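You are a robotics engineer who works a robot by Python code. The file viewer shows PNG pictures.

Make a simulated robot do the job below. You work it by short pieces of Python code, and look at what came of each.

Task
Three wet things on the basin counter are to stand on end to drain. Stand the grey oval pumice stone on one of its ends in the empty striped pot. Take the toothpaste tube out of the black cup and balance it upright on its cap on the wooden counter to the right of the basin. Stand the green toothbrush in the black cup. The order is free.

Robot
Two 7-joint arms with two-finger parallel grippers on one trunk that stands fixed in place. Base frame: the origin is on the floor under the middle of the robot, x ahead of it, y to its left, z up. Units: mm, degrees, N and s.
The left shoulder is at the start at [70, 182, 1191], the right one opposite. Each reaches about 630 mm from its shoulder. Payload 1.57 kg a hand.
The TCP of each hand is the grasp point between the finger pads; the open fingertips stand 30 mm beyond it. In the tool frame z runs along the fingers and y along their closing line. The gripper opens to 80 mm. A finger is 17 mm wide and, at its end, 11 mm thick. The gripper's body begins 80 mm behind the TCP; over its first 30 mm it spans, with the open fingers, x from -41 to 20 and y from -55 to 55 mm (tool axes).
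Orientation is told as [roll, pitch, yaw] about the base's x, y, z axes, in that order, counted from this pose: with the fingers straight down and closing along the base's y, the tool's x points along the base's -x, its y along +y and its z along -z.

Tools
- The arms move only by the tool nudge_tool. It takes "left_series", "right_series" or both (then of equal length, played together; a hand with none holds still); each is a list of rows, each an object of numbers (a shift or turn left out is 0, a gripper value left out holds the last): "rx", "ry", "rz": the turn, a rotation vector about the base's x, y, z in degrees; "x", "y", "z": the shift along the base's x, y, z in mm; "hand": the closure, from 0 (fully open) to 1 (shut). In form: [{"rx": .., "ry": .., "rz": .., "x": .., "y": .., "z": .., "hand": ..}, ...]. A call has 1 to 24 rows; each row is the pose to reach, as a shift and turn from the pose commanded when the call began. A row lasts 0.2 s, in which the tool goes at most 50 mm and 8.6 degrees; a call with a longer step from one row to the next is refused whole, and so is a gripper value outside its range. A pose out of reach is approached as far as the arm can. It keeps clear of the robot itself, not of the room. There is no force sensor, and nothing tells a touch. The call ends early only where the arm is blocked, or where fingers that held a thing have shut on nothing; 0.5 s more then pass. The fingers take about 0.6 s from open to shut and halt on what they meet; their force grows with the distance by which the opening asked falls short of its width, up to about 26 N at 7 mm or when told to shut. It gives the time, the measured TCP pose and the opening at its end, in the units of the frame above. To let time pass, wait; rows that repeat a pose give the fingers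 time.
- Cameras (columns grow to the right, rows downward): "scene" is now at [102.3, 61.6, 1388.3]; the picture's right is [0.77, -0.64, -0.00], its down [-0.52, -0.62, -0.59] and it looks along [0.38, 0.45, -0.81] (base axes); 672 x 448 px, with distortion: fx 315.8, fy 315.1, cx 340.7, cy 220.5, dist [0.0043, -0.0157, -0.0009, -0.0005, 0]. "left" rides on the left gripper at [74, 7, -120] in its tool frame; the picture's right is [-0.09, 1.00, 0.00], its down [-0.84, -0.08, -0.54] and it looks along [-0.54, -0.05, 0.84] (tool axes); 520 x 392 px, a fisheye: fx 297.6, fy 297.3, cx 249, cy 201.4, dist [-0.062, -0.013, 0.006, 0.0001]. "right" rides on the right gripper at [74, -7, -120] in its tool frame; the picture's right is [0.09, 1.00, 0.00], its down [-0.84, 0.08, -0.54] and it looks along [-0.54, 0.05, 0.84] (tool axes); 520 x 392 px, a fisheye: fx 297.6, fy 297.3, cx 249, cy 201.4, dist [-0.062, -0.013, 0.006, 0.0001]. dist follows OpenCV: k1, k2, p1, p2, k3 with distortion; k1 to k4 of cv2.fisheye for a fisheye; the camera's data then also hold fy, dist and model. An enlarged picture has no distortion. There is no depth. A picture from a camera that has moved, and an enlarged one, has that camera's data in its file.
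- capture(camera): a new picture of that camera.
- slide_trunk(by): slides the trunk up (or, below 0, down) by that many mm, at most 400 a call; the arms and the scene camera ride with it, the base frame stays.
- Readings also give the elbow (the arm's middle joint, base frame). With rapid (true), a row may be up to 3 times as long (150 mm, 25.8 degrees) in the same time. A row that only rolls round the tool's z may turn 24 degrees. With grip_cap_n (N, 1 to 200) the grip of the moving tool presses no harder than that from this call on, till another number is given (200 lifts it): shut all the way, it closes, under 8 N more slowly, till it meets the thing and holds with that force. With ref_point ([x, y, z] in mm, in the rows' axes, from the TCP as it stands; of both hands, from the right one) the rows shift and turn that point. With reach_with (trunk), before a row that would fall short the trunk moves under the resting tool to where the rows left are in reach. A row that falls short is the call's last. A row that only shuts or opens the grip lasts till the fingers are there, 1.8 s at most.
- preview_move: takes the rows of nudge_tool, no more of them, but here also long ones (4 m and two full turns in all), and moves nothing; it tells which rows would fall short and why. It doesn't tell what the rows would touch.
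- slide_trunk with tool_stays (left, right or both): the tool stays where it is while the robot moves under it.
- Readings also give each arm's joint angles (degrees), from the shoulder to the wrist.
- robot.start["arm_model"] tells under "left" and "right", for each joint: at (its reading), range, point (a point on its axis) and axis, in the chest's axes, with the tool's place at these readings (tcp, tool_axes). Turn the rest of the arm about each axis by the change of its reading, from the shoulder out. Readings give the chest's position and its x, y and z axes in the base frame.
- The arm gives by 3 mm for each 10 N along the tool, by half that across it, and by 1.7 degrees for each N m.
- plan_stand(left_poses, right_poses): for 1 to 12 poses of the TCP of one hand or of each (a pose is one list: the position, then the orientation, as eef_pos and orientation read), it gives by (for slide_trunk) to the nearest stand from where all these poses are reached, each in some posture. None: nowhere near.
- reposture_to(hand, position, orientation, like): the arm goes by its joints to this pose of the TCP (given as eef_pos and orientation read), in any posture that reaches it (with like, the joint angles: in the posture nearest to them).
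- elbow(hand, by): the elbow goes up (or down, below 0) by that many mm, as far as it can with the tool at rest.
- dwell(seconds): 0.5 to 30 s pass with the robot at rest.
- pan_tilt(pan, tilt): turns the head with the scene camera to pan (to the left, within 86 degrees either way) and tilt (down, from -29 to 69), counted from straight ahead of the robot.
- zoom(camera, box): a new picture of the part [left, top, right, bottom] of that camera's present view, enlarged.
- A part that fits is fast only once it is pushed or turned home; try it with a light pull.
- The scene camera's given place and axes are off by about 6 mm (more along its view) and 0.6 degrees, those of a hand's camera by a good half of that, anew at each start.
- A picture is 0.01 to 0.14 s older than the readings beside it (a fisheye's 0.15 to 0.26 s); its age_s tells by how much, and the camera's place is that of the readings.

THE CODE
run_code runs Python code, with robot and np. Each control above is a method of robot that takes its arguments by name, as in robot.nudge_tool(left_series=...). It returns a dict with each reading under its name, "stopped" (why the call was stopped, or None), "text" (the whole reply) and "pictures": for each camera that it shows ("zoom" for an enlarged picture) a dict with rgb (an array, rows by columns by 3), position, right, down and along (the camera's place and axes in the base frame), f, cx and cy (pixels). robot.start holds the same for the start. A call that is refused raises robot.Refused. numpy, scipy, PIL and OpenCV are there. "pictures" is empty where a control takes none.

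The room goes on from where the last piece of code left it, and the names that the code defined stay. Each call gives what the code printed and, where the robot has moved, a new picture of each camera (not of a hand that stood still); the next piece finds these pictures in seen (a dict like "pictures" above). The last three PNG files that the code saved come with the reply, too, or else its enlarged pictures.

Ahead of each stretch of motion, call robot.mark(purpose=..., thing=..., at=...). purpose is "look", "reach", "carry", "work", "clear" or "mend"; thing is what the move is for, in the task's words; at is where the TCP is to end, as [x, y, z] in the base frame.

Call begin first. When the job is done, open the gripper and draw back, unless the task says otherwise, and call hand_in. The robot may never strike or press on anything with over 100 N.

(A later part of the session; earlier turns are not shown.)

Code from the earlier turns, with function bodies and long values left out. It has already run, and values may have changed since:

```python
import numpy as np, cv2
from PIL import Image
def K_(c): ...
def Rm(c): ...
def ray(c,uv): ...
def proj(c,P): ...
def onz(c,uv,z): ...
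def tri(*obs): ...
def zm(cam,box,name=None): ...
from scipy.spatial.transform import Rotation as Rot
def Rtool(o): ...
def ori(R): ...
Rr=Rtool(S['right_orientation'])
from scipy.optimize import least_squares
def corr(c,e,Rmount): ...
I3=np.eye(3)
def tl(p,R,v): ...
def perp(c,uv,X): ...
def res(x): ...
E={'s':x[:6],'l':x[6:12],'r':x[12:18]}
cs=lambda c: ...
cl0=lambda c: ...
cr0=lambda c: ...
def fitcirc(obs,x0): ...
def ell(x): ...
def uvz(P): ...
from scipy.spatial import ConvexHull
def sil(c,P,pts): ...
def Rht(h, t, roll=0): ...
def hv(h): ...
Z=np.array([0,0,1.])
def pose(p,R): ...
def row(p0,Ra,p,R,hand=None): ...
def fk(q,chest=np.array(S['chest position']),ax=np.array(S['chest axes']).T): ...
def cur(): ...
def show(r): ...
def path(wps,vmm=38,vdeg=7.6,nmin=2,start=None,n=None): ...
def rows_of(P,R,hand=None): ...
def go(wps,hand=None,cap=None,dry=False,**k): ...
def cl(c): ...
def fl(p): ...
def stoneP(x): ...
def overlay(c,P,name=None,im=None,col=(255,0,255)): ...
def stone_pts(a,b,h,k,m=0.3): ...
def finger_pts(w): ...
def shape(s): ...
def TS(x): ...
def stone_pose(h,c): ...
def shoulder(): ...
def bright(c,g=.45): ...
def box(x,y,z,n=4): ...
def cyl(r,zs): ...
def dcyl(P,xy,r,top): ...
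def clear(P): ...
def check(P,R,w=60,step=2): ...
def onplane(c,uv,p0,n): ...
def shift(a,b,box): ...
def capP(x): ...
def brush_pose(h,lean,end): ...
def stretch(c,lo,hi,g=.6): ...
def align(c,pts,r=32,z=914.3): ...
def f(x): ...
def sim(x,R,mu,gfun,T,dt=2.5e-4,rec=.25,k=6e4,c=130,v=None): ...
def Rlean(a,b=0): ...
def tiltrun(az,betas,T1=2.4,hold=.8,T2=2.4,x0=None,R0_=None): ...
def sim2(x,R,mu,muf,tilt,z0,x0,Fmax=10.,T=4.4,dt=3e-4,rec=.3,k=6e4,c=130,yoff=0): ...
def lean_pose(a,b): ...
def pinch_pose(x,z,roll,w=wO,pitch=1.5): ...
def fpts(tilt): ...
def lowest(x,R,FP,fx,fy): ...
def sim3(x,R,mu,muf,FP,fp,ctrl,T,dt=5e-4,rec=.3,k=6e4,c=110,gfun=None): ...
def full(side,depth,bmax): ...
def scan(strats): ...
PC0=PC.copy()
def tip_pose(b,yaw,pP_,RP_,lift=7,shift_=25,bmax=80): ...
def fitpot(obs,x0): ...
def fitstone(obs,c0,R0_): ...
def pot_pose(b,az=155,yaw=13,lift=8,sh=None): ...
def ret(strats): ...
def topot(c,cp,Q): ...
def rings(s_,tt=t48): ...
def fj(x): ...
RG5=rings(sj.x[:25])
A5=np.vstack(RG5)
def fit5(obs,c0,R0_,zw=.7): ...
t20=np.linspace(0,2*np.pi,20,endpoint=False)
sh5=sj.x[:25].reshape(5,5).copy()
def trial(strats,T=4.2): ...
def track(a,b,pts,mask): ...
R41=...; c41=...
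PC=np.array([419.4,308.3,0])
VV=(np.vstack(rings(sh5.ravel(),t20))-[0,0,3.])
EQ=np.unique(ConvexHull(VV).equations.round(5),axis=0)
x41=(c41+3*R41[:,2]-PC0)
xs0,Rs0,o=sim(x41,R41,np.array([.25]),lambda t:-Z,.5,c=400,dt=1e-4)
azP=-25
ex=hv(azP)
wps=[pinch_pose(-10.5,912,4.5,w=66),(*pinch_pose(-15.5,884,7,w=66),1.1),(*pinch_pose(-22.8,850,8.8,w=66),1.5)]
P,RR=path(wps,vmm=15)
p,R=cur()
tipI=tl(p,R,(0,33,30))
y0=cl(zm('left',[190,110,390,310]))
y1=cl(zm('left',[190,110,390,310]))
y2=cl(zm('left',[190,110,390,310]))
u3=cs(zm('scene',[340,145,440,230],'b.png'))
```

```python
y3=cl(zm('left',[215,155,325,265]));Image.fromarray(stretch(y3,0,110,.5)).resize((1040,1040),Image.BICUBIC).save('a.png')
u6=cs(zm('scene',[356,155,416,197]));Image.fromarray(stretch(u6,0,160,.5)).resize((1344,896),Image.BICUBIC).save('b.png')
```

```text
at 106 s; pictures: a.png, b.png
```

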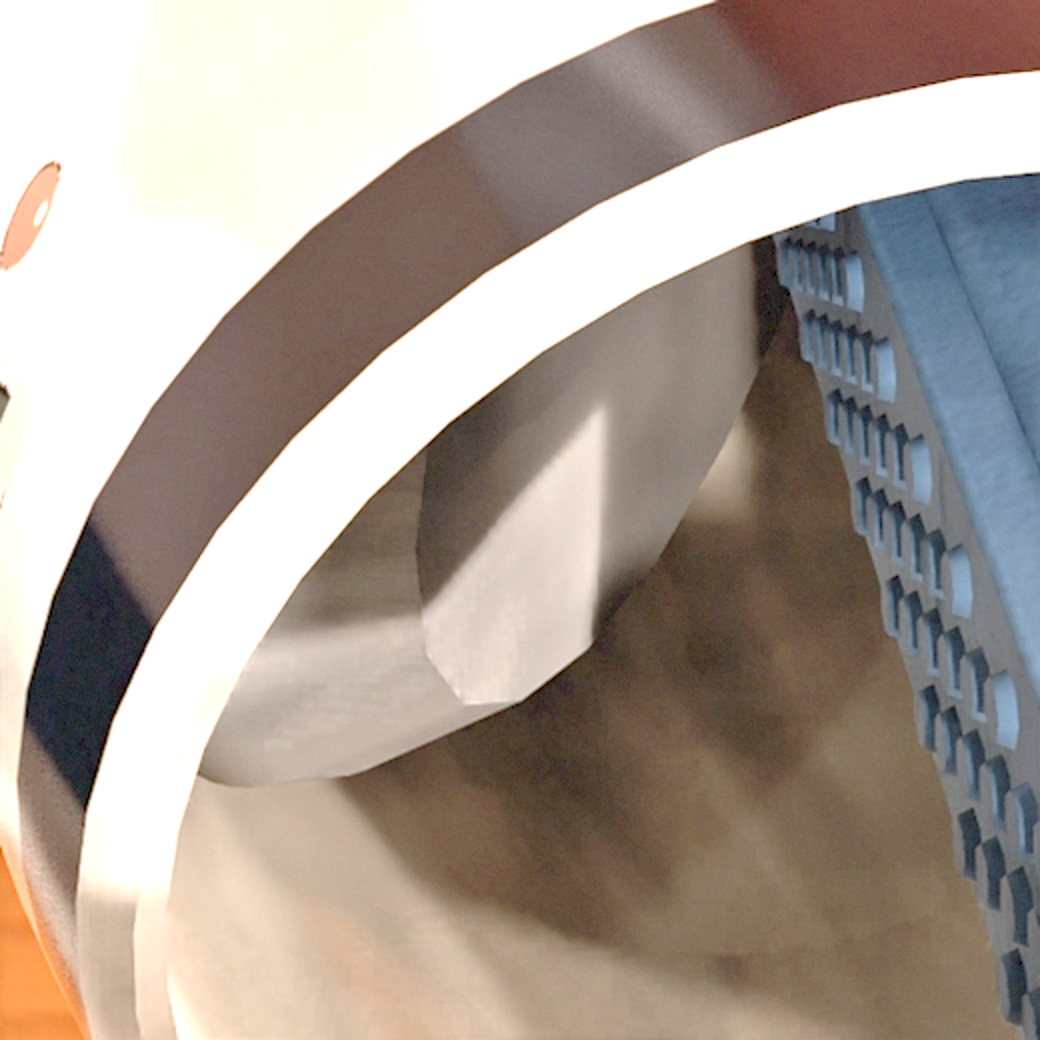

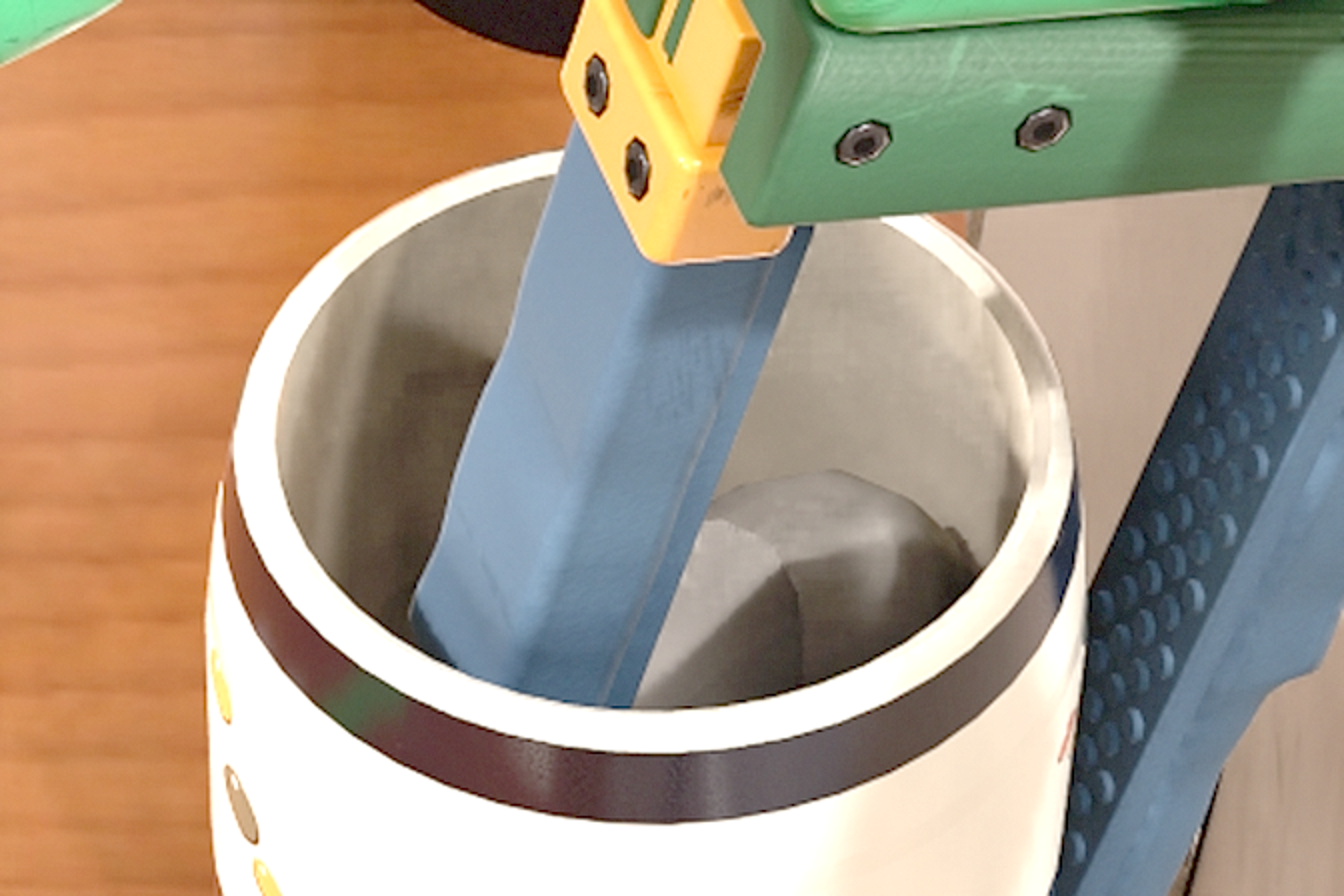

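```python
show(robot.dwell(seconds=0.5))
y4=cl(zm('left',[190,110,390,310]));print(shift(y2,y4,(120,200,250,330)),shift(y2,y4,(40,30,280,160)))
oa_=(y2,dict(yel=(240,53)),[(86,345),(120,260),(200,180),(320,144),(420,180),(472,260),(450,340),(320,448),(220,466),(120,425)])
ob_=(u3,dict(red=(278,289),yel=(335,305),grn=(236,283)),[(208,162),(230,115),(285,91),(395,118),(415,170),(385,218),(315,236),(245,218)])
cpa,Qa=fitpot([oa_,ob_],[418,308,866,0,0,-8])
ca=align(topot(y2,cpa,Qa),oa_[2],35.2,914);cb_=align(topot(u3,cpa,Qa),ob_[2],35.2,914)
y3p=topot(y3,cpa,Qa);y3p['position']=ca['position'];u6p=topot(u6,cpa,Qa);u6p['position']=cb_['position']
c42,R42=fit5([(y3p,np.array([(425,455),(416,548),(428,652),(468,704),(520,702),(587,649),(657,560),(715,460),(755,380)])/2,np.array([(205,778),(250,787),(340,778),(430,742)])/2),
(u6p,np.array([(722,518),(772,545),(797,600),(803,670)])/2,np.array([(760,480),(835,468),(905,497),(960,550)])/2)],c41,R41)
p,R=cur();print('tips in pot',[Qa.T@(tl(p,R,(0,s_*26.6,30))-cpa) for s_ in(1,-1)])
```

```text
stopped: None t 108.1 pos [432.4, 300.8, 880.1] ori [9.1, -1.7, 65.1] w 52.2 
 q [68.9, 34.1, -51.7, 50.1, 55.5, -105.4, 72.4] elbow [252.2, 290.2, 1072.4] chest [3.4, 0.2, 1129.7]
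((5.901326622179617, 0.5700240141128603), 0.6187564568329904) ((3.705253355105043, 1.0556254456333107), 0.777444824171655)
pot [418.29 312.73 864.65  -0.75  -2.27  -6.9 ] 0.48757366746812064
align [-0.07 -0.31] [-0.11 -0.34  0.96  0.81 -1.26 -0.18  0.08  0.59  0.18 -0.8 ]
align [-0.07  0.03] [ 0.52  0.05 -0.81  0.58 -0.04  0.1  -0.69  0.22]
[430.68 310.98 857.07] res 0.37 lean 42.3 az 7 normal -15 820.5 890.5 [32.61 34.81]
tips in pot [array([-14.21,   0.26,  -9.39]), array([ 35.45, -15.63, -19.97])]
at 109 s; pictures: scene, 287_zoom.png
```

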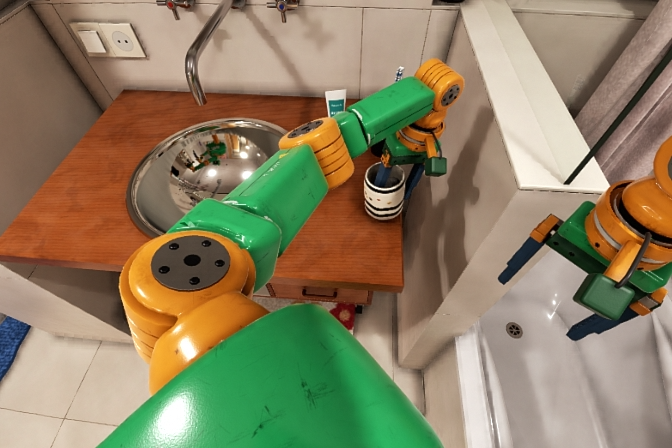

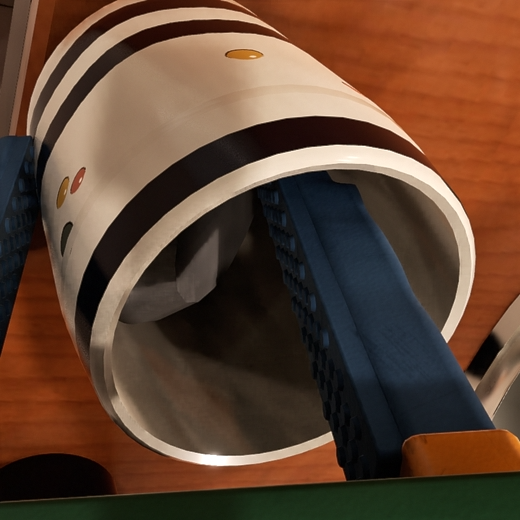

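```python
show(robot.nudge_tool(left_series=[{'z':-2.5},{'z':-2.5,'hand':1-64/80}]))
x42=(c42+3*R42[:,2]-PC0);x42[2]=-(VV@R42.T)[:,2].min();Rq=Rot.from_euler('z',-7,degrees=True).as_matrix()
xs0,Rs0,o=sim(Rq@x42,Rq@R42,np.array([.5]),lambda t:-Z,.5,c=400,dt=1e-4);print(o,xs0)
worlds=[(.3,.3),(.35,.35),(.35,.7),(.4,.4),(.4,.7),(.5,.5),(.5,.7),(.6,.7),(.8,.8)]
trial([(a,0,d,u) for a in(-25,-40,-55,-70,-90) for d,u in((2,0),(6,1),(12,1))])
y5=cl(zm('left',[190,110,390,310]));Image.fromarray(np.hstack([bright(y1,.55),bright(y5,.55)])).save('a.png')
u3=cs(zm('scene',[340,145,440,230],'b.png'))
```

```text
stopped: None t 111.4 pos [431.6, 300.3, 877.0] ori [8.6, -1.5, 65.0] w 64.3 
 q [68.2, 34.3, -51.5, 50.7, 55.6, -104.8, 72.7] elbow [251.7, 290.5, 1071.8] chest [4.0, 1.4, 1130.3]
[[42.3  41.93 41.93]] [[ 2.21 -4.33 34.1 ]]
(-25, 0, 2, 0) z0 25.0 pinched [20 20 20 20 20 21 20 41 41] end [20 20 20 20 20 22 21 41 41]
(-25, 0, 6, 1) z0 25.0 pinched [22 21 24 20 25 20 20 42 42] end [21 20 23 20 25 21 21 42 42]
(-25, 0, 12, 1) z0 25.0 pinched [25 24 35 20 25 20 20 42 42] end [24 24 34 20 25 21 21 42 42]
(-40, 0, 2, 0) z0 26.5 pinched [26 29 24 30 25 31 28 32 41] end [26 28 24 29 25 31 28 32 40]
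(-40, 0, 6, 1) z0 26.5 pinched [31 34 29 35 30 34 31 34 41] end [30 33 29 34 29 34 32 34 41]
(-40, 0, 12, 1) z0 26.5 pinched [33 35 35 37 37 39 39 39 42] end [32 34 35 36 36 38 38 38 41]
(-55, 0, 2, 0) z0 25.5 pinched [34 34 34 35 35 36 36 38 41] end [35 35 35 35 35 36 36 38 41]
(-55, 0, 6, 1) z0 25.5 pinched [32 32 34 32 35 38 37 38 41] end [31 31 36 31 36 38 37 38 40]
(-55, 0, 12, 1) z0 25.5 pinched [34 37 32 36 36 38 38 37 42] end [34 36 33 36 37 37 37 38 41]
(-70, 0, 2, 0) z0 20.5 pinched [40 39 39 40 39 40 39 40 41] end [41 39 40 40 40 40 40 40 41]
(-70, 0, 6, 1) z0 20.5 pinched [38 38 37 38 38 39 39 40 42] end [39 38 39 39 39 40 39 40 41]
(-70, 0, 12, 1) z0 20.5 pinched [35 35 38 36 38 38 38 39 42] end [35 36 39 36 40 37 40 39 41]
(-90, 0, 2, 0) z0 28.0 pinched [41 41 42 41 42 42 42 42 42] end [43 41 42 42 42 42 42 42 42]
(-90, 0, 6, 1) z0 28.0 pinched [40 40 41 41 41 41 41 42 42] end [41 41 42 41 42 41 42 42 42]
(-90, 0, 12, 1) z0 28.0 pinched [40 39 42 40 42 41 41 41 42] end [43 39 42 39 41 40 41 41 42]
at 111 s; pictures: scene, left, a.png, b.png
```

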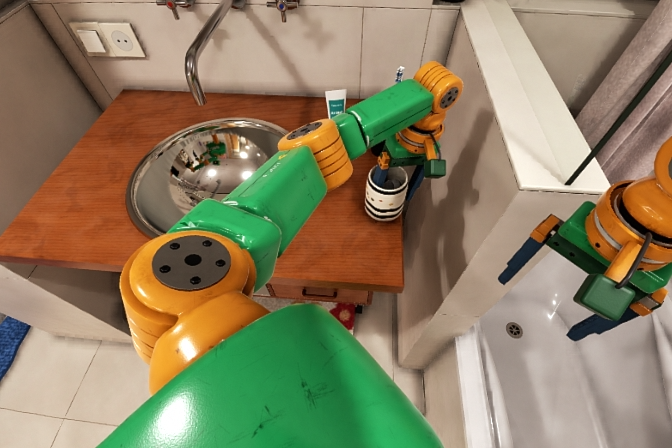

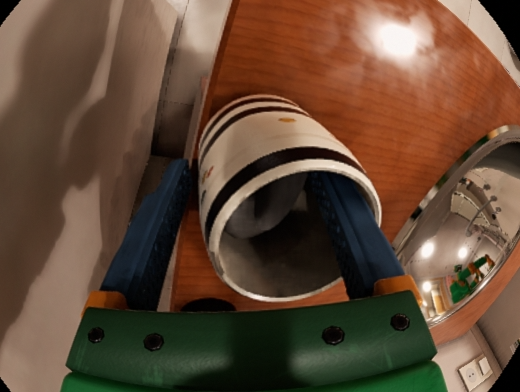

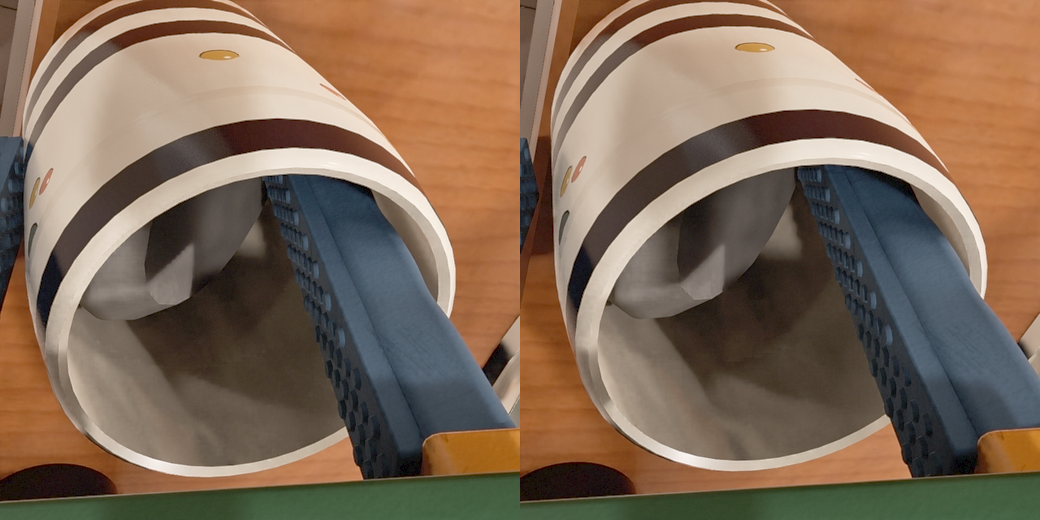

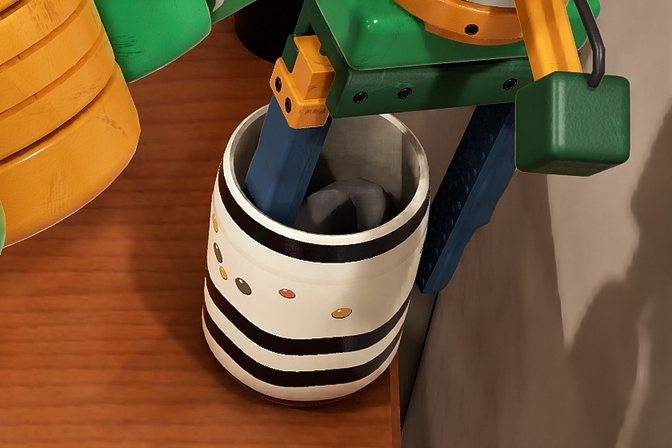

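```python
def rimfit(c,pts):
    Pq=onz(c,pts,914);return least_squares(lambda x:np.hypot(Pq[:,0]-x[0],Pq[:,1]-x[1])-x[2],[430,314,35]).x
cc=rimfit(y5,[(73,345),(110,255),(190,175),(310,138),(410,175),(466,260),(455,335),(370,425),(220,470),(110,425)]);print(cc,rimfit(u3,[(221,165),(245,120),(395,118),(429,180),(400,230),(335,245),(262,224)]))
PC=np.r_[cc[:2],0]
p,R=cur();tipI=tl(p,R,(0,32.1,30));print('inner tip',(tipI-PC)@ex,(tipI-PC)@hv(azP+90),tipI[2])
pF,RF=pinch_pose(-23.3,844.5,8.6,w=64.3);print(pF-p)
go([(pF,RF)],vmm=5)
p,R=cur();tipI=tl(p,R,(0,32.1,30));print('inner tip',(tipI-PC)@ex,(tipI-PC)@hv(azP+90),tipI[2])
y0=cl(zm('left',[190,120,390,320]))
show(robot.nudge_tool(left_series=[{'hand':1-41/80}],grip_cap_n=12))
y1=cl(zm('left',[190,120,390,320]));Image.fromarray(np.hstack([bright(y0,.55),bright(y1,.55)])).save('a.png')
u3=cs(zm('scene',[340,145,440,230],'b.png'))
```

```text
[418.02 308.82  33.9 ] [417.86 308.69  35.44]
inner tip -20.314166991959045 -1.3296294445175645 852.1459128875624
[-2.16  2.32 -7.66]
3 rows; every row is in reach
stopped: None t 112.1 pos [429.9, 301.4, 872.1] ori [8.7, -1.5, 64.4] w 64.2 
 q [67.6, 34.4, -51.6, 50.1, 55.5, -103.9, 71.5] elbow [251.2, 291.5, 1069.6] chest [2.4, -1.2, 1130.3]
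inner tip -22.35432195304001 -0.6730378651076228 847.3091538415806
stopped: None t 117.4 pos [429.4, 301.2, 870.9] ori [8.8, -1.6, 64.6] w 56.6 
 q [67.5, 34.2, -51.6, 50.0, 55.3, -104.0, 71.8] elbow [250.1, 290.3, 1071.8] chest [2.5, -0.8, 1130.4]
at 118 s; pictures: scene, left, a.png, b.png
```

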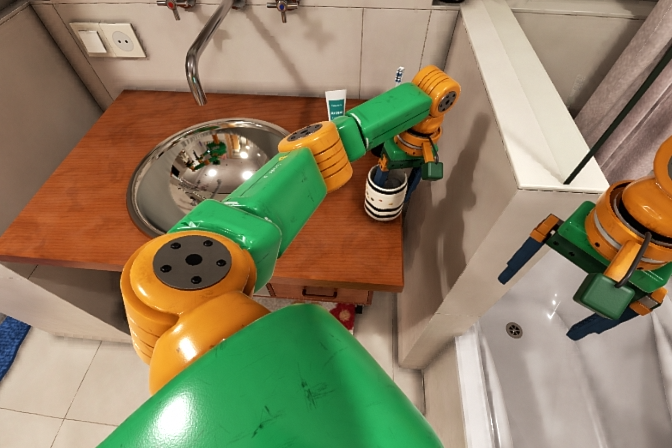

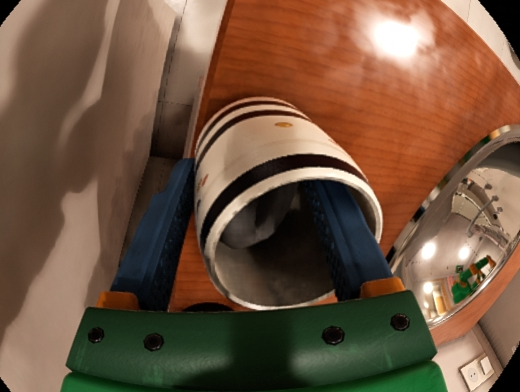

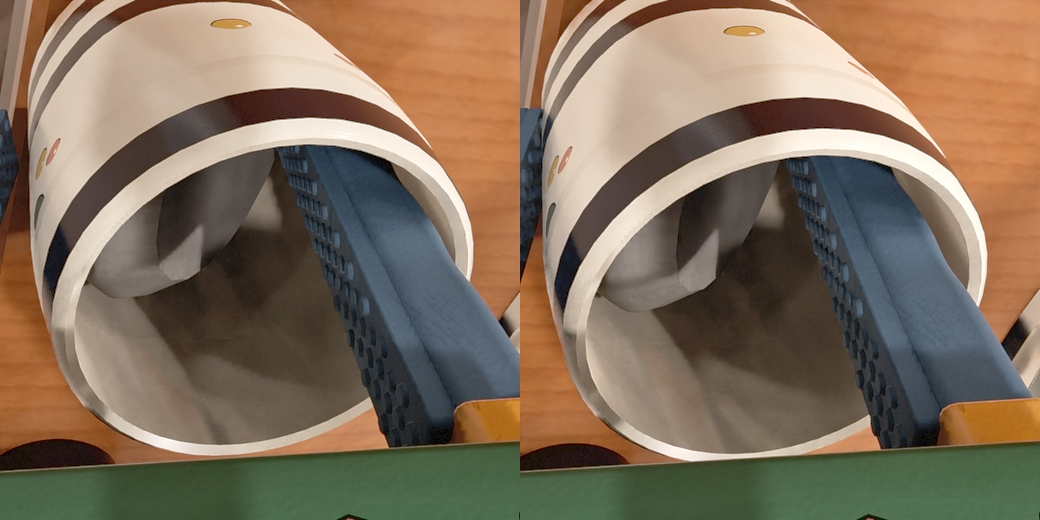

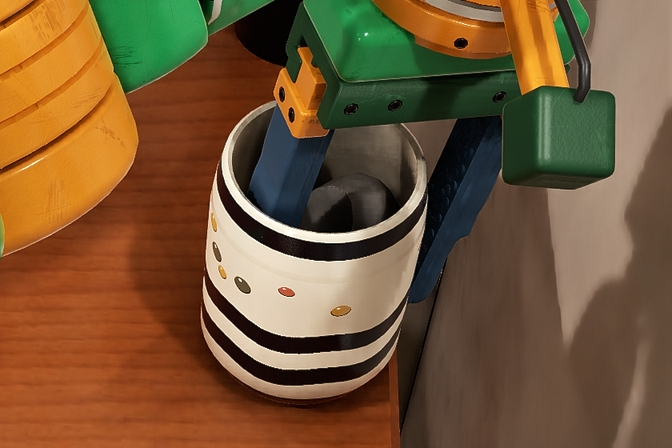

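```python
ra=[(43,320),(80,245),(170,165),(300,128),(400,160),(462,240),(466,290),(330,443),(220,461),(90,410)];rb=[(219,165),(245,120),(405,128),(428,180),(398,230),(335,244),(260,222)]
cc=rimfit(y1,ra);cc2=rimfit(u3,rb);print(cc,cc2)
ca=align(topot(y1,np.r_[cc[:2],864],I3),ra,35.2,914);cb_=topot(u3,np.r_[cc2[:2],864],I3)
c43,R43=fit5([(ca,[(161,195),(157,240),(160,275),(168,290),(183,291),(196,280),(222,240),(245,195),(256,168)],[(82,300),(105,310),(130,311),(160,301)]),(cb_,[(333,186),(346,195),(352,210),(352,230)],[(335,177),(357,172),(378,180),(393,196)])],c42,Rq@R42)
for c,n in((ca,'a'),(cb_,'b')): overlay(c,RG5[0]@R43.T+c43,n+'.png',im=overlay(c,A5@R43.T+c43,im=bright(c)),col=(0,255,0))
x43=(c43+3*R43[:,2]-PC0);x43[2]=-(VV@R43.T)[:,2].min()
xs0,Rs0,o=sim(x43,R43,np.array([.6]),lambda t:-Z,.5,c=400,dt=1e-4);print(o,xs0)
worlds=[(.4,.4),(.5,.5),(.5,.7),(.6,.5),(.6,.7),(.7,.7),(.8,.8),(1,.7)]
trial([(a,0,d,0) for a in(0,-10,-18,-25,-35) for d in(1,4)])
```

```text
[419.45 308.03  34.83] [417.51 308.34  35.37]
align [-0. -0.] [ 0.55 -0.17  0.35  0.5  -1.3  -1.49 -0.54  1.83 -0.87 -2.55]
[431.12 310.38 857.15] res 0.59 lean 41.3 az 9 normal -22 820.2 890.8 [33.32 34.86]
[[41.32 40.7  40.7 ]] [[ 3.26 -5.93 34.55]]
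(0, 0, 1, 0) z0 26.5 pinched [18 38 18 40 40 40 40 40] end [18 37 18 40 40 40 40 40]
(0, 0, 4, 0) z0 26.5 pinched [17 17 40 40 40 40 41 40] end [18 17 40 40 40 41 41 41]
(-10, 0, 1, 0) z0 24.5 pinched [19 21 20 40 40 40 40 40] end [20 21 21 39 39 39 40 40]
(-10, 0, 4, 0) z0 24.5 pinched [19 20 19 40 41 41 41 41] end [19 20 20 40 41 41 42 42]
(-18, 0, 1, 0) z0 24.0 pinched [23 23 23 38 37 40 40 40] end [23 24 24 38 37 39 40 40]
(-18, 0, 4, 0) z0 24.0 pinched [23 22 23 26 25 41 41 41] end [22 23 24 26 26 40 41 41]
(-25, 0, 1, 0) z0 24.5 pinched [25 27 26 36 35 39 40 40] end [25 28 27 36 35 39 39 40]
(-25, 0, 4, 0) z0 24.5 pinched [23 23 22 29 32 40 40 40] end [23 24 23 30 34 40 40 40]
(-35, 0, 1, 0) z0 22.5 pinched [26 34 35 36 36 39 40 40] end [26 36 36 36 36 39 39 40]
(-35, 0, 4, 0) z0 22.5 pinched [31 36 35 38 38 40 40 40] end [30 37 36 38 38 39 40 40]
at 118 s; pictures: a.png, b.png
```

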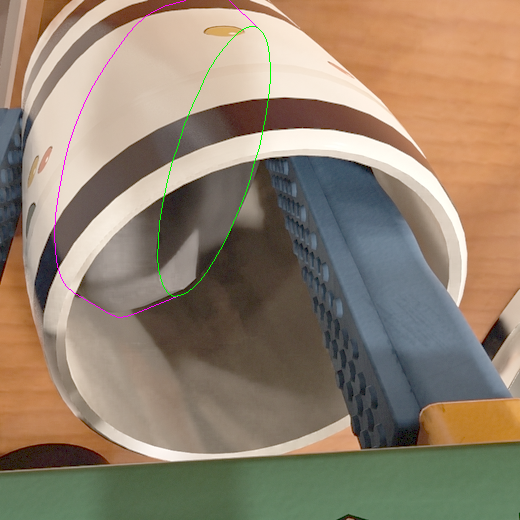

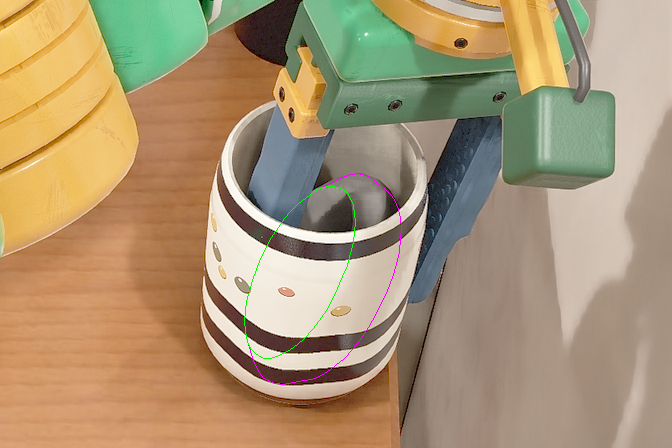

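```python
show(robot.nudge_tool(left_series=[{'hand':1-63/80}]))
def multi(azs_list,worlds,ns=4):
    for azs in azs_list:
        n=len(worlds);W_=np.array(worlds);x=np.tile(xs0[0],(n,1));R=np.tile(Rs0[0],(n,1,1));FP=fpts(7);log=[]
        for a in azs:
            Rz_=Rot.from_euler('z',-a,degrees=True).as_matrix();x=x@Rz_.T;R=Rz_@R;fx=np.full(n,-23.);z0=np.maximum(lowest(x,R,FP,fx,0*fx),11);zt=np.maximum(z0-6,11)
            def ctrl(t,fp,F):
                v=np.zeros((n,3))
                if t<.5:v[:,2]=-20*np.clip(1+F[:,2]/15,-1,1)*(fp[:,2]>zt)
                elif t<1.6:v[:,0]=28*np.clip(1-F[:,0]/18,-1,1)
                else:v[:,0]=-14
                return v
            x,R,o,fo=sim3(x,R,W_[:,0],W_[:,1],FP,np.c_[fx,0*fx,z0],ctrl,2.1);x=x@Rz_;R=Rz_.T@R;log.append(' '.join('%2d@%2d'%(a_,b_) for a_,b_ in zip(o[:,-1],fo[-1,:,2])))
        print(azs,' | '.join(log))
multi([(-25,)*4,(-15,)*4,(-5,)*4,(10,)*4,(25,25,0,0),(40,40,10,-10)],[(.6,.6),(.7,.7),(.8,.8),(1,.7)])
```

```text
stopped: None t 119.8 pos [429.6, 303.1, 868.5] ori [8.7, -1.7, 64.6] w 63.1 
 q [66.8, 34.6, -51.5, 51.0, 55.2, -103.6, 72.3] elbow [248.7, 291.8, 1068.4] chest [3.0, 1.9, 1130.3]
(-25, -25, -25, -25) 26@18 32@18 40@18 40@18 | 24@11 30@11 38@19 39@21 | 24@11 26@11 37@11 38@10 | 23@11 25@11 36@11 37@11
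(-15, -15, -15, -15) 24@18 40@19 40@19 41@19 | 23@11 34@20 39@24 40@26 | 22@11 32@11 36@13 39@18 | 22@11 31@11 35@11 37@14
(-5, -5, -5, -5) 40@20 40@20 36@20 40@20 | 39@19 41@20 41@21 40@20 | 20@18 40@20 41@21 42@21 | 18@11 39@20 39@25 42@21
(10, 10, 10, 10) 40@23 40@24 40@24 40@24 | 39@23 40@23 41@24 41@24 | 39@22 40@23 41@24 41@24 | 38@21 40@23 41@24 41@24
(25, 25, 0, 0) 40@29 40@29 40@29 40@29 | 39@27 40@28 40@28 41@28 | 39@20 30@20 38@21 41@21 | 38@19 39@25 39@22 41@22
(40, 40, 10, -10) 40@36 40@36 40@36 40@36 | 40@30 40@32 40@34 41@34 | 39@22 40@22 40@22 41@23 | 27@25 39@21 38@20 42@20
at 120 s; pictures: scene, left
```

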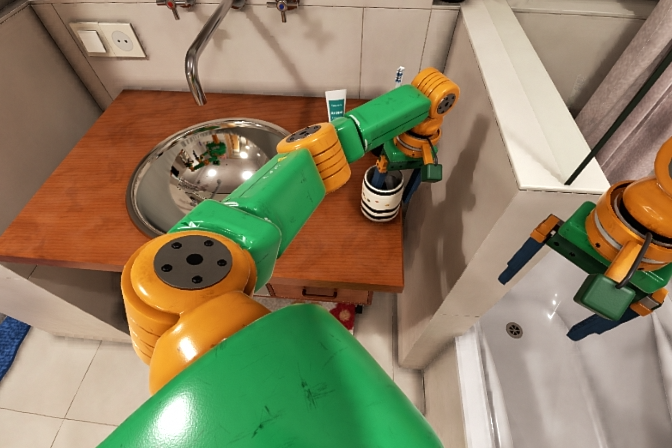

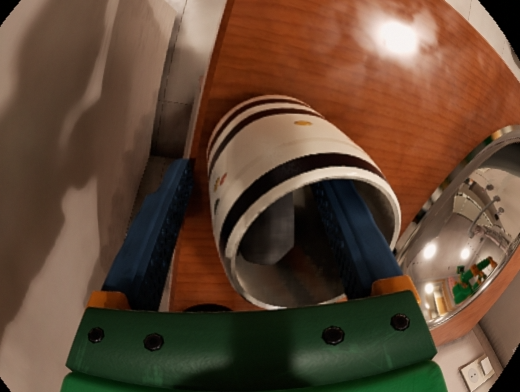

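```python
y6=cl(zm('left',[205,125,410,325]));Image.fromarray(bright(y6,.5)).resize((1040,1040),Image.BICUBIC).save('a.png')
u7=cs(zm('scene',[340,150,430,225]));Image.fromarray(bright(u7,.6)).resize((1344,896),Image.BICUBIC).save('b.png')
u8=corr(zm('right',[435,165,520,255]),E['r'],Rr);Image.fromarray(bright(u8,.6)).save('c.png')
```

```text
at 120 s; pictures: a.png, b.png, c.png
```

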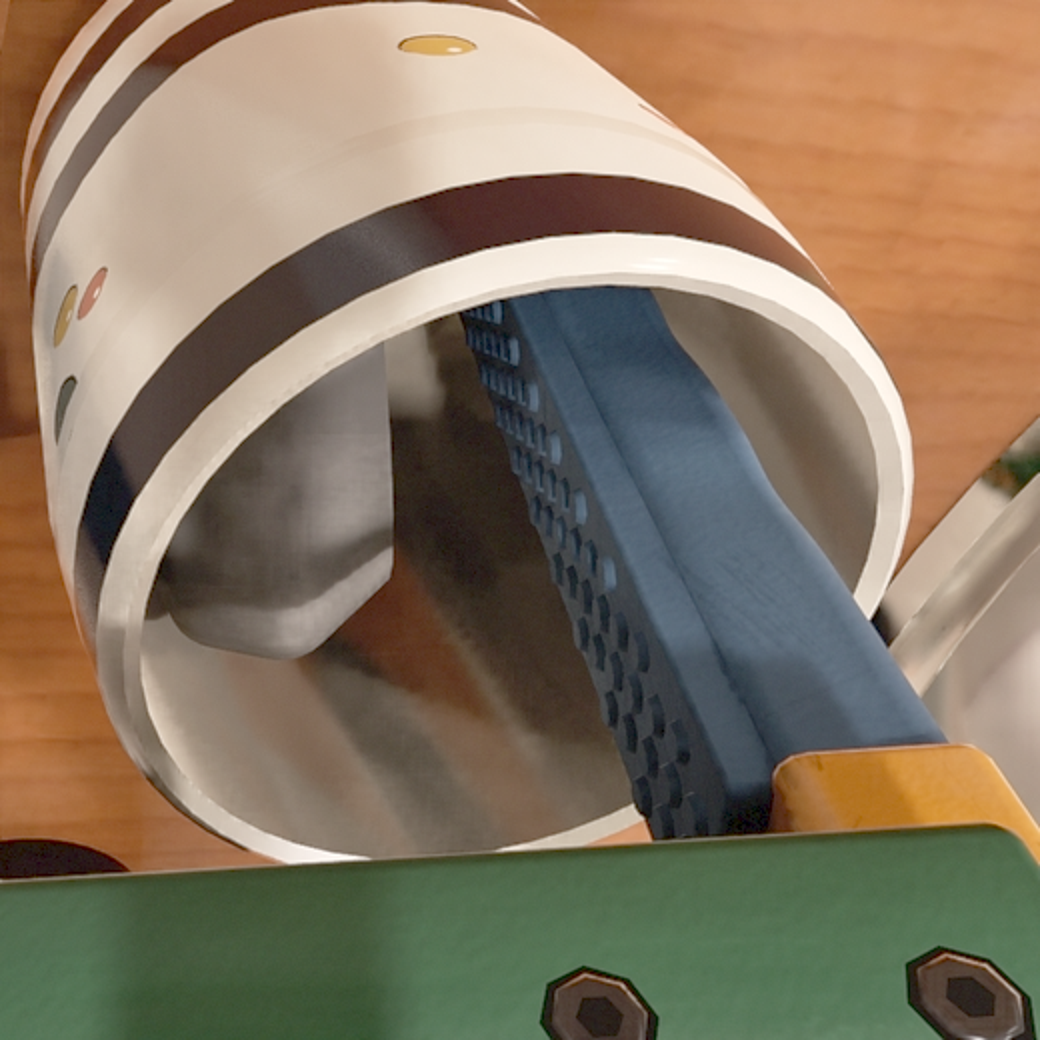

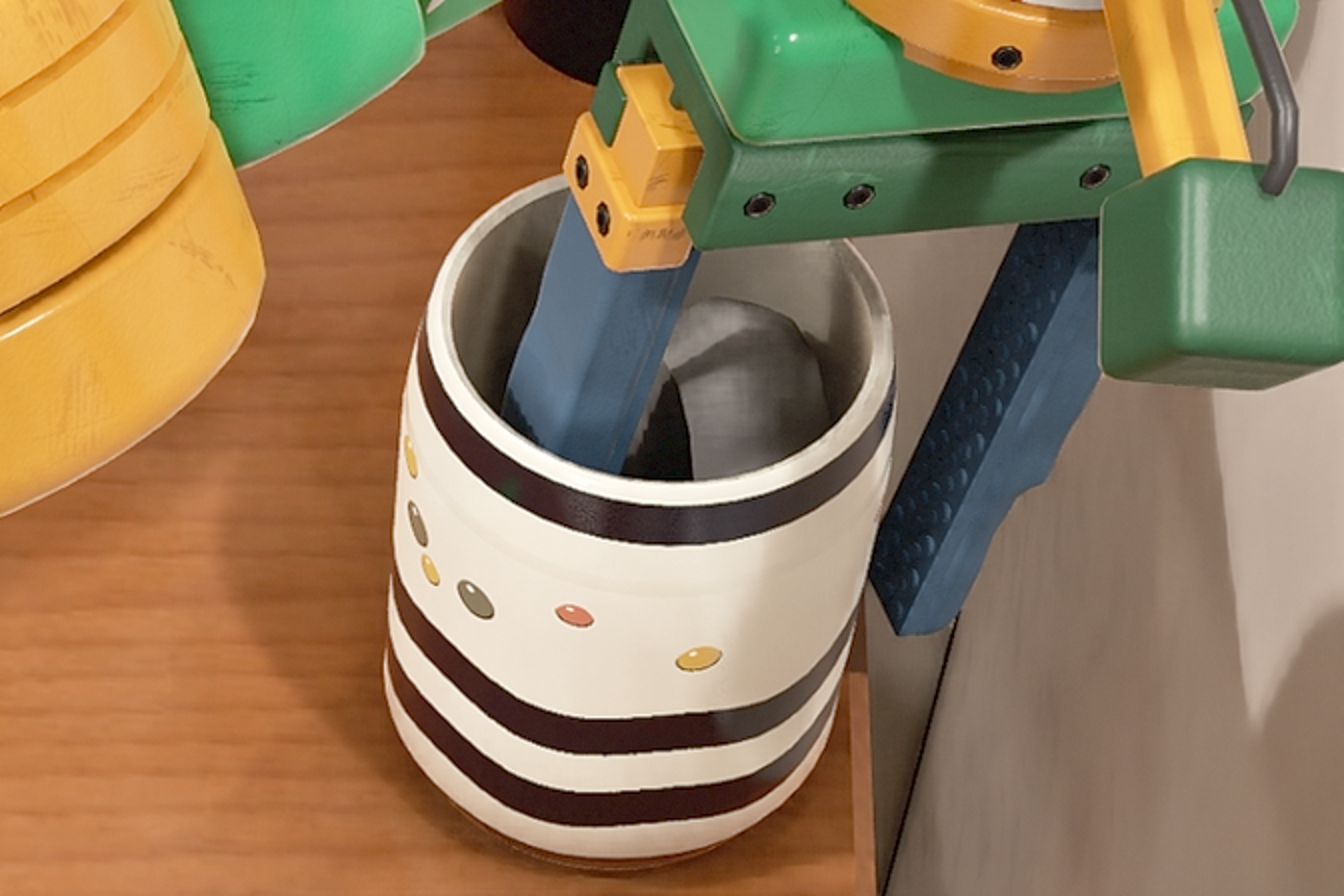

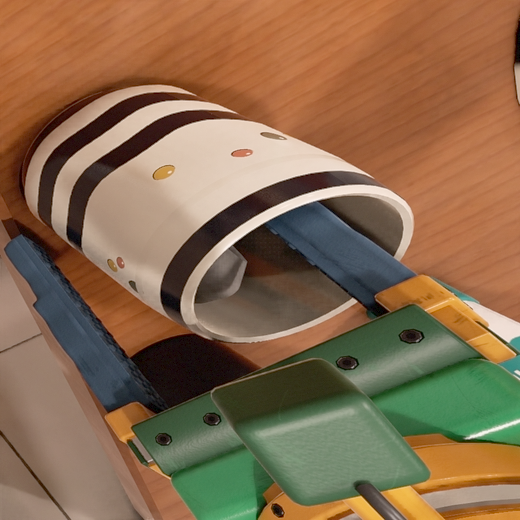

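```python
ra=np.array([(96,650),(130,500),(250,370),(420,275),(630,232),(790,270),(885,365),(913,490),(880,600),(600,842),(270,858),(150,785)])/2
rb=np.array([(427,320),(460,235),(560,175),(865,258),(894,350),(850,445),(670,506),(500,440)])/2
rc=[(181,300),(215,245),(285,200),(360,184),(414,215),(400,262),(300,330),(230,342),(192,328)]
cams=[]
for c,r_ in((y6,ra),(u7,rb),(u8,rc)):
    cc=rimfit(c,r_);print(cc);cams.append(topot(c,np.r_[cc[:2],864],I3))
    if c is u7: PC=np.r_[cc[:2],0]
obs=[(cams[0],np.array([(385,345),(390,450),(392,570)])/2,np.array([(172,620),(215,648),(285,660),(315,648),(355,612),(391,577)])/2),
(cams[1],np.array([(665,365),(680,395),(692,440),(692,475)])/2,np.array([(690,305),(715,297),(750,300),(795,322),(820,365),(830,420)])/2),
(cams[2],[],[(235,248),(246,262),(241,283),(234,295),(215,300),(197,302)])]
for a0 in(-20,0,20):
    c44,R44=fit5(obs,PC0+[9,-4,862],Rot.from_euler('z',-25,degrees=True).as_matrix()@Rlean(15,a0))
ims=[overlay(c,RG5[0]@R44.T+c44,im=overlay(c,A5@R44.T+c44,im=bright(c)),col=(0,255,0)) for c in cams]
Image.fromarray(np.hstack([ims[0],ims[2]])).save('a.png');Image.fromarray(ims[1]).save('b.png')
fitpot([(u7,dict(red=(287,307),yel=(349,329),grn=(238,299),yel2=(205,228)),rb),(u8,dict(red=(241,153),yel=(163,172)),rc)],[412,311,864,0,0,-8])
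p,R=cur();tipI=tl(p,R,(0,31.5,30));print('inner tip',(tipI-PC)@ex,tipI[2])
```

```text
[413.41 312.18  35.37]
[411.68 312.34  35.28]
[410.14 312.99  35.72]
[439.93 308.43 862.5 ] res 0.41 lean 18.6 az 39 normal -26 821.4 903.3 [33.34 34.64]
[439.96 308.5  862.5 ] res 0.41 lean 18.4 az 38 normal -26 821.4 903.3 [33.21 34.64]
[444.15 314.26 862.41] res 0.63 lean 7.6 az -70 normal -24 820.0 904.3 [37.19 38.4 ]
pot [410.19 312.38 865.07   1.    -0.02  -7.63] 0.41764836930361743
inner tip -15.526424734056864 843.6208543595068
at 120 s; pictures: a.png, b.png
```

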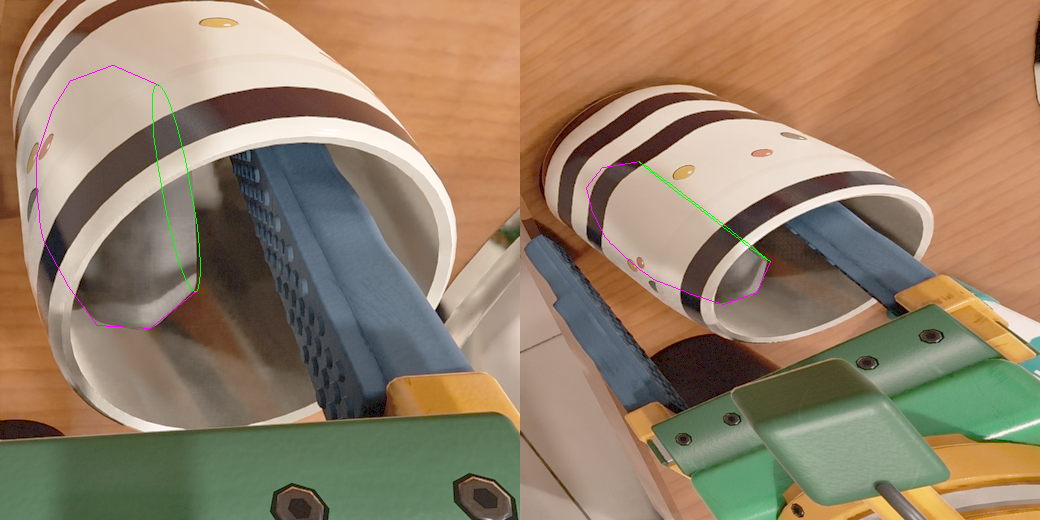

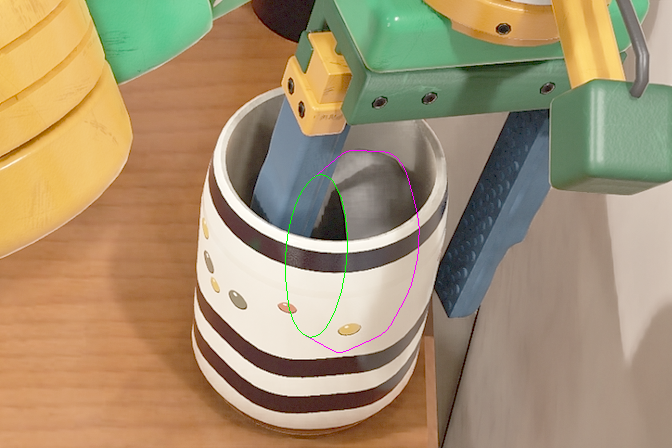

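```python
p,R=cur();pE=np.array([408,322,1030.])
wps=[(*pinch_pose(-12.5,885,6.5,w=63),1.3),(*pinch_pose(-10,928,4,w=63),1.1),(pE,Rht(58,2))]
P,RR=path(wps,vmm=20);check(P,RR,63,3)
robot.mark(purpose='clear',thing='grey oval pumice stone',at=fl(pE))
rows=rows_of(P,RR)
for r_,q in zip(rows,P):
    if q[2]>985:r_['hand']=0.
pv=robot.preview_move(left_series=rows)['text'];print(pv)
if 'every row' in pv:
    show(robot.nudge_tool(left_series=rows,grip_cap_n=200))
    show(robot.dwell(seconds=1));e1=cl(zm('left',[190,50,300,160]))
    show(robot.dwell(seconds=5));e2_=cl(zm('left',[190,50,300,160]))
    print(shift(e1,e2_,(130,160,400,400)),shift(e1,e2_,(0,0,520,120)))
    Image.fromarray(np.hstack([bright(e1,.5),bright(e2_,.5)])).save('a.png')
    e3=cs(zm('scene',[290,50,450,230],'b.png'))
```

```text
pot cup tube wall glass counter tap | fingers | reach
0 [430. 303. 875.] [ 13.  82. 156.  55. 108. 106. 304.] [-15. 125. 201.  25.] 401
3 [432. 302. 920.] [ 57. 108. 165.  57. 111. 154. 303.] [-12. 125. 202.  71.] 394
6 [431. 303. 973.] [111. 152. 187.  64. 117. 210. 298.] [ 26. 127. 200. 127.] 388
9 [ 412.  319. 1023.] [162. 199. 212.  98. 145. 263. 272.] [ 77. 144. 195. 178.] 377
10 [ 408.  322. 1030.] [170. 206. 216. 106. 150. 271. 267.] [ 85. 148. 196. 186.] 376
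every row is in reach
stopped: None t 122.3 pos [409.0, 320.3, 1031.6] ori [0.0, -2.2, 57.9] w 80.2 
 q [98.1, 52.1, -71.2, 68.5, 82.9, -114.5, 73.1] elbow [219.8, 341.7, 1157.3] chest [2.6, 2.2, 1130.5]
stopped: None t 123.3 pos [409.3, 320.0, 1031.3] ori [0.1, -1.9, 57.9] w 80.2 
 q [98.0, 52.0, -71.1, 68.4, 82.8, -114.6, 73.1] elbow [220.7, 339.8, 1159.6] chest [2.8, 2.1, 1130.5]
stopped: None t 128.3 pos [409.3, 320.0, 1031.3] ori [0.1, -1.9, 57.9] w 80.2 
 q [98.0, 52.0, -71.1, 68.4, 82.8, -114.6, 73.1] elbow [220.7, 339.8, 1159.6] chest [2.8, 2.1, 1130.5]
((-0.051432107010839445, -0.05301175564554228), 0.9902876696174527) ((0.06873833935264884, -0.10783274001416743), 1.000506039372197)
at 128 s; pictures: scene, left, a.png, b.png
```

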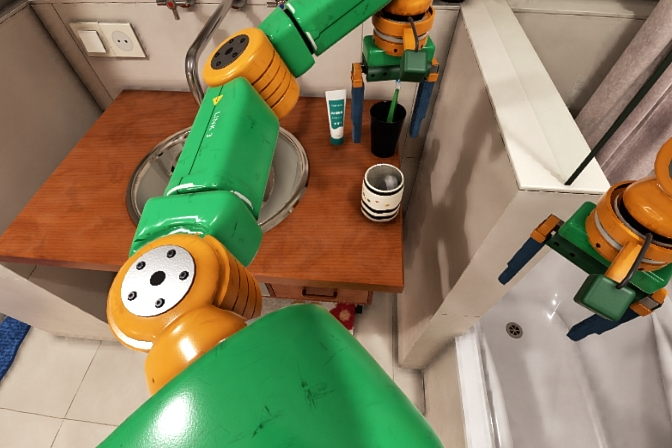

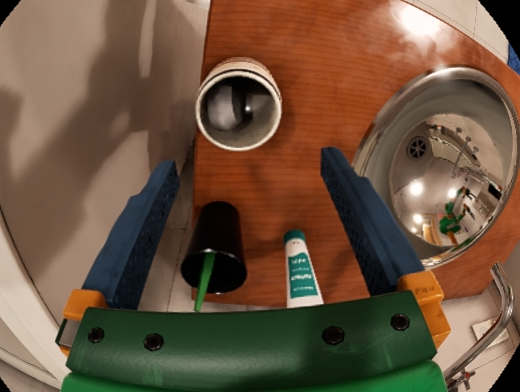

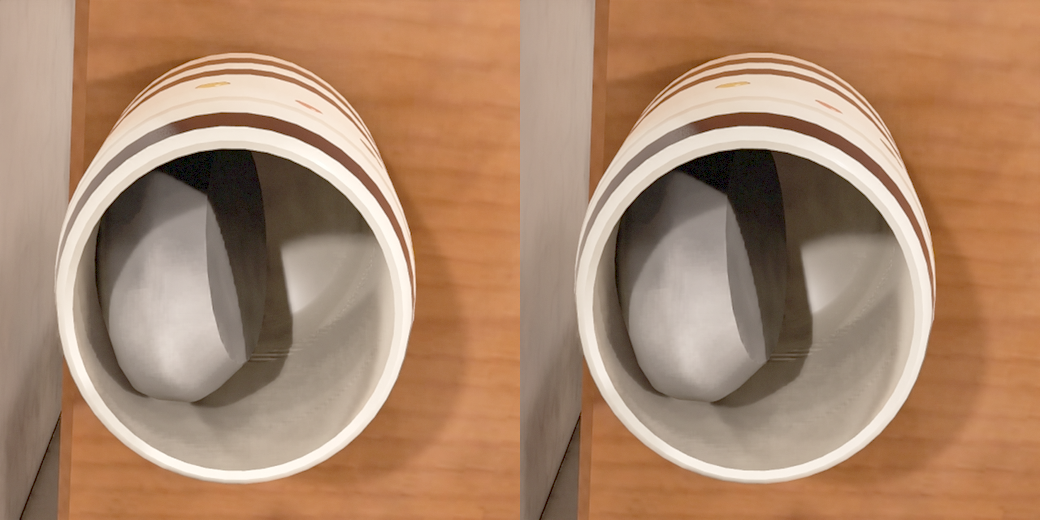

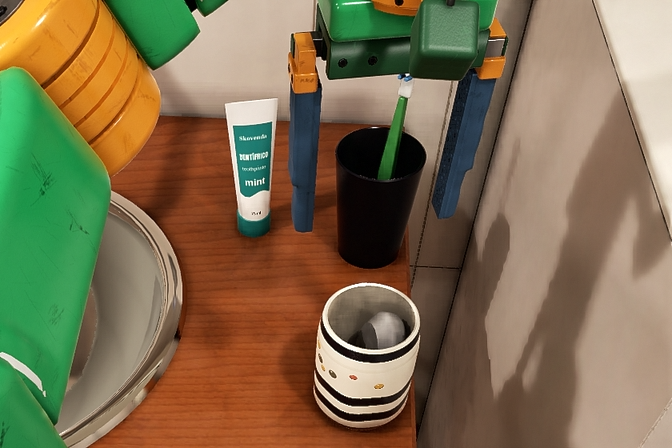

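```python
cc=rimfit(e2_,[(56,305),(110,177),(235,126),(360,178),(415,305),(360,433),(235,483),(110,432)]);print(cc,'pot moved',np.hypot(*(cc[:2]-PC0[:2])),uvz(np.r_[cc[:2],0]))
ce=topot(e2_,np.r_[cc[:2],864],I3)
fit5([(ce,[(210,160),(206,230),(212,300),(225,345),(240,363),(255,345),(265,290),(266,220),(252,155)],[(96,260),(103,320),(122,375),(150,399),(190,402),(220,385)]),obs[1]],c44,R44)
print('cup',rimfit(e3,[(336,150),(380,127),(426,158),(380,182)])[:2], proj(e3,[[547.4,439.4,921.5]]))
```

```text
[413.7  312.71  35.35] pot moved 16.290856482997444 [164.75  45.05   0.  ]
[439.13 308.14 862.28] res 0.50 lean 21.0 az 38 normal -25 821.7 902.7 [33.82 34.22]
cup [-68794.51   8360.99] [[380.38 153.64]]
at 128 s; pictures: none, as the robot has not moved
```

Request:
hand_in()

```text
Handed in.
```

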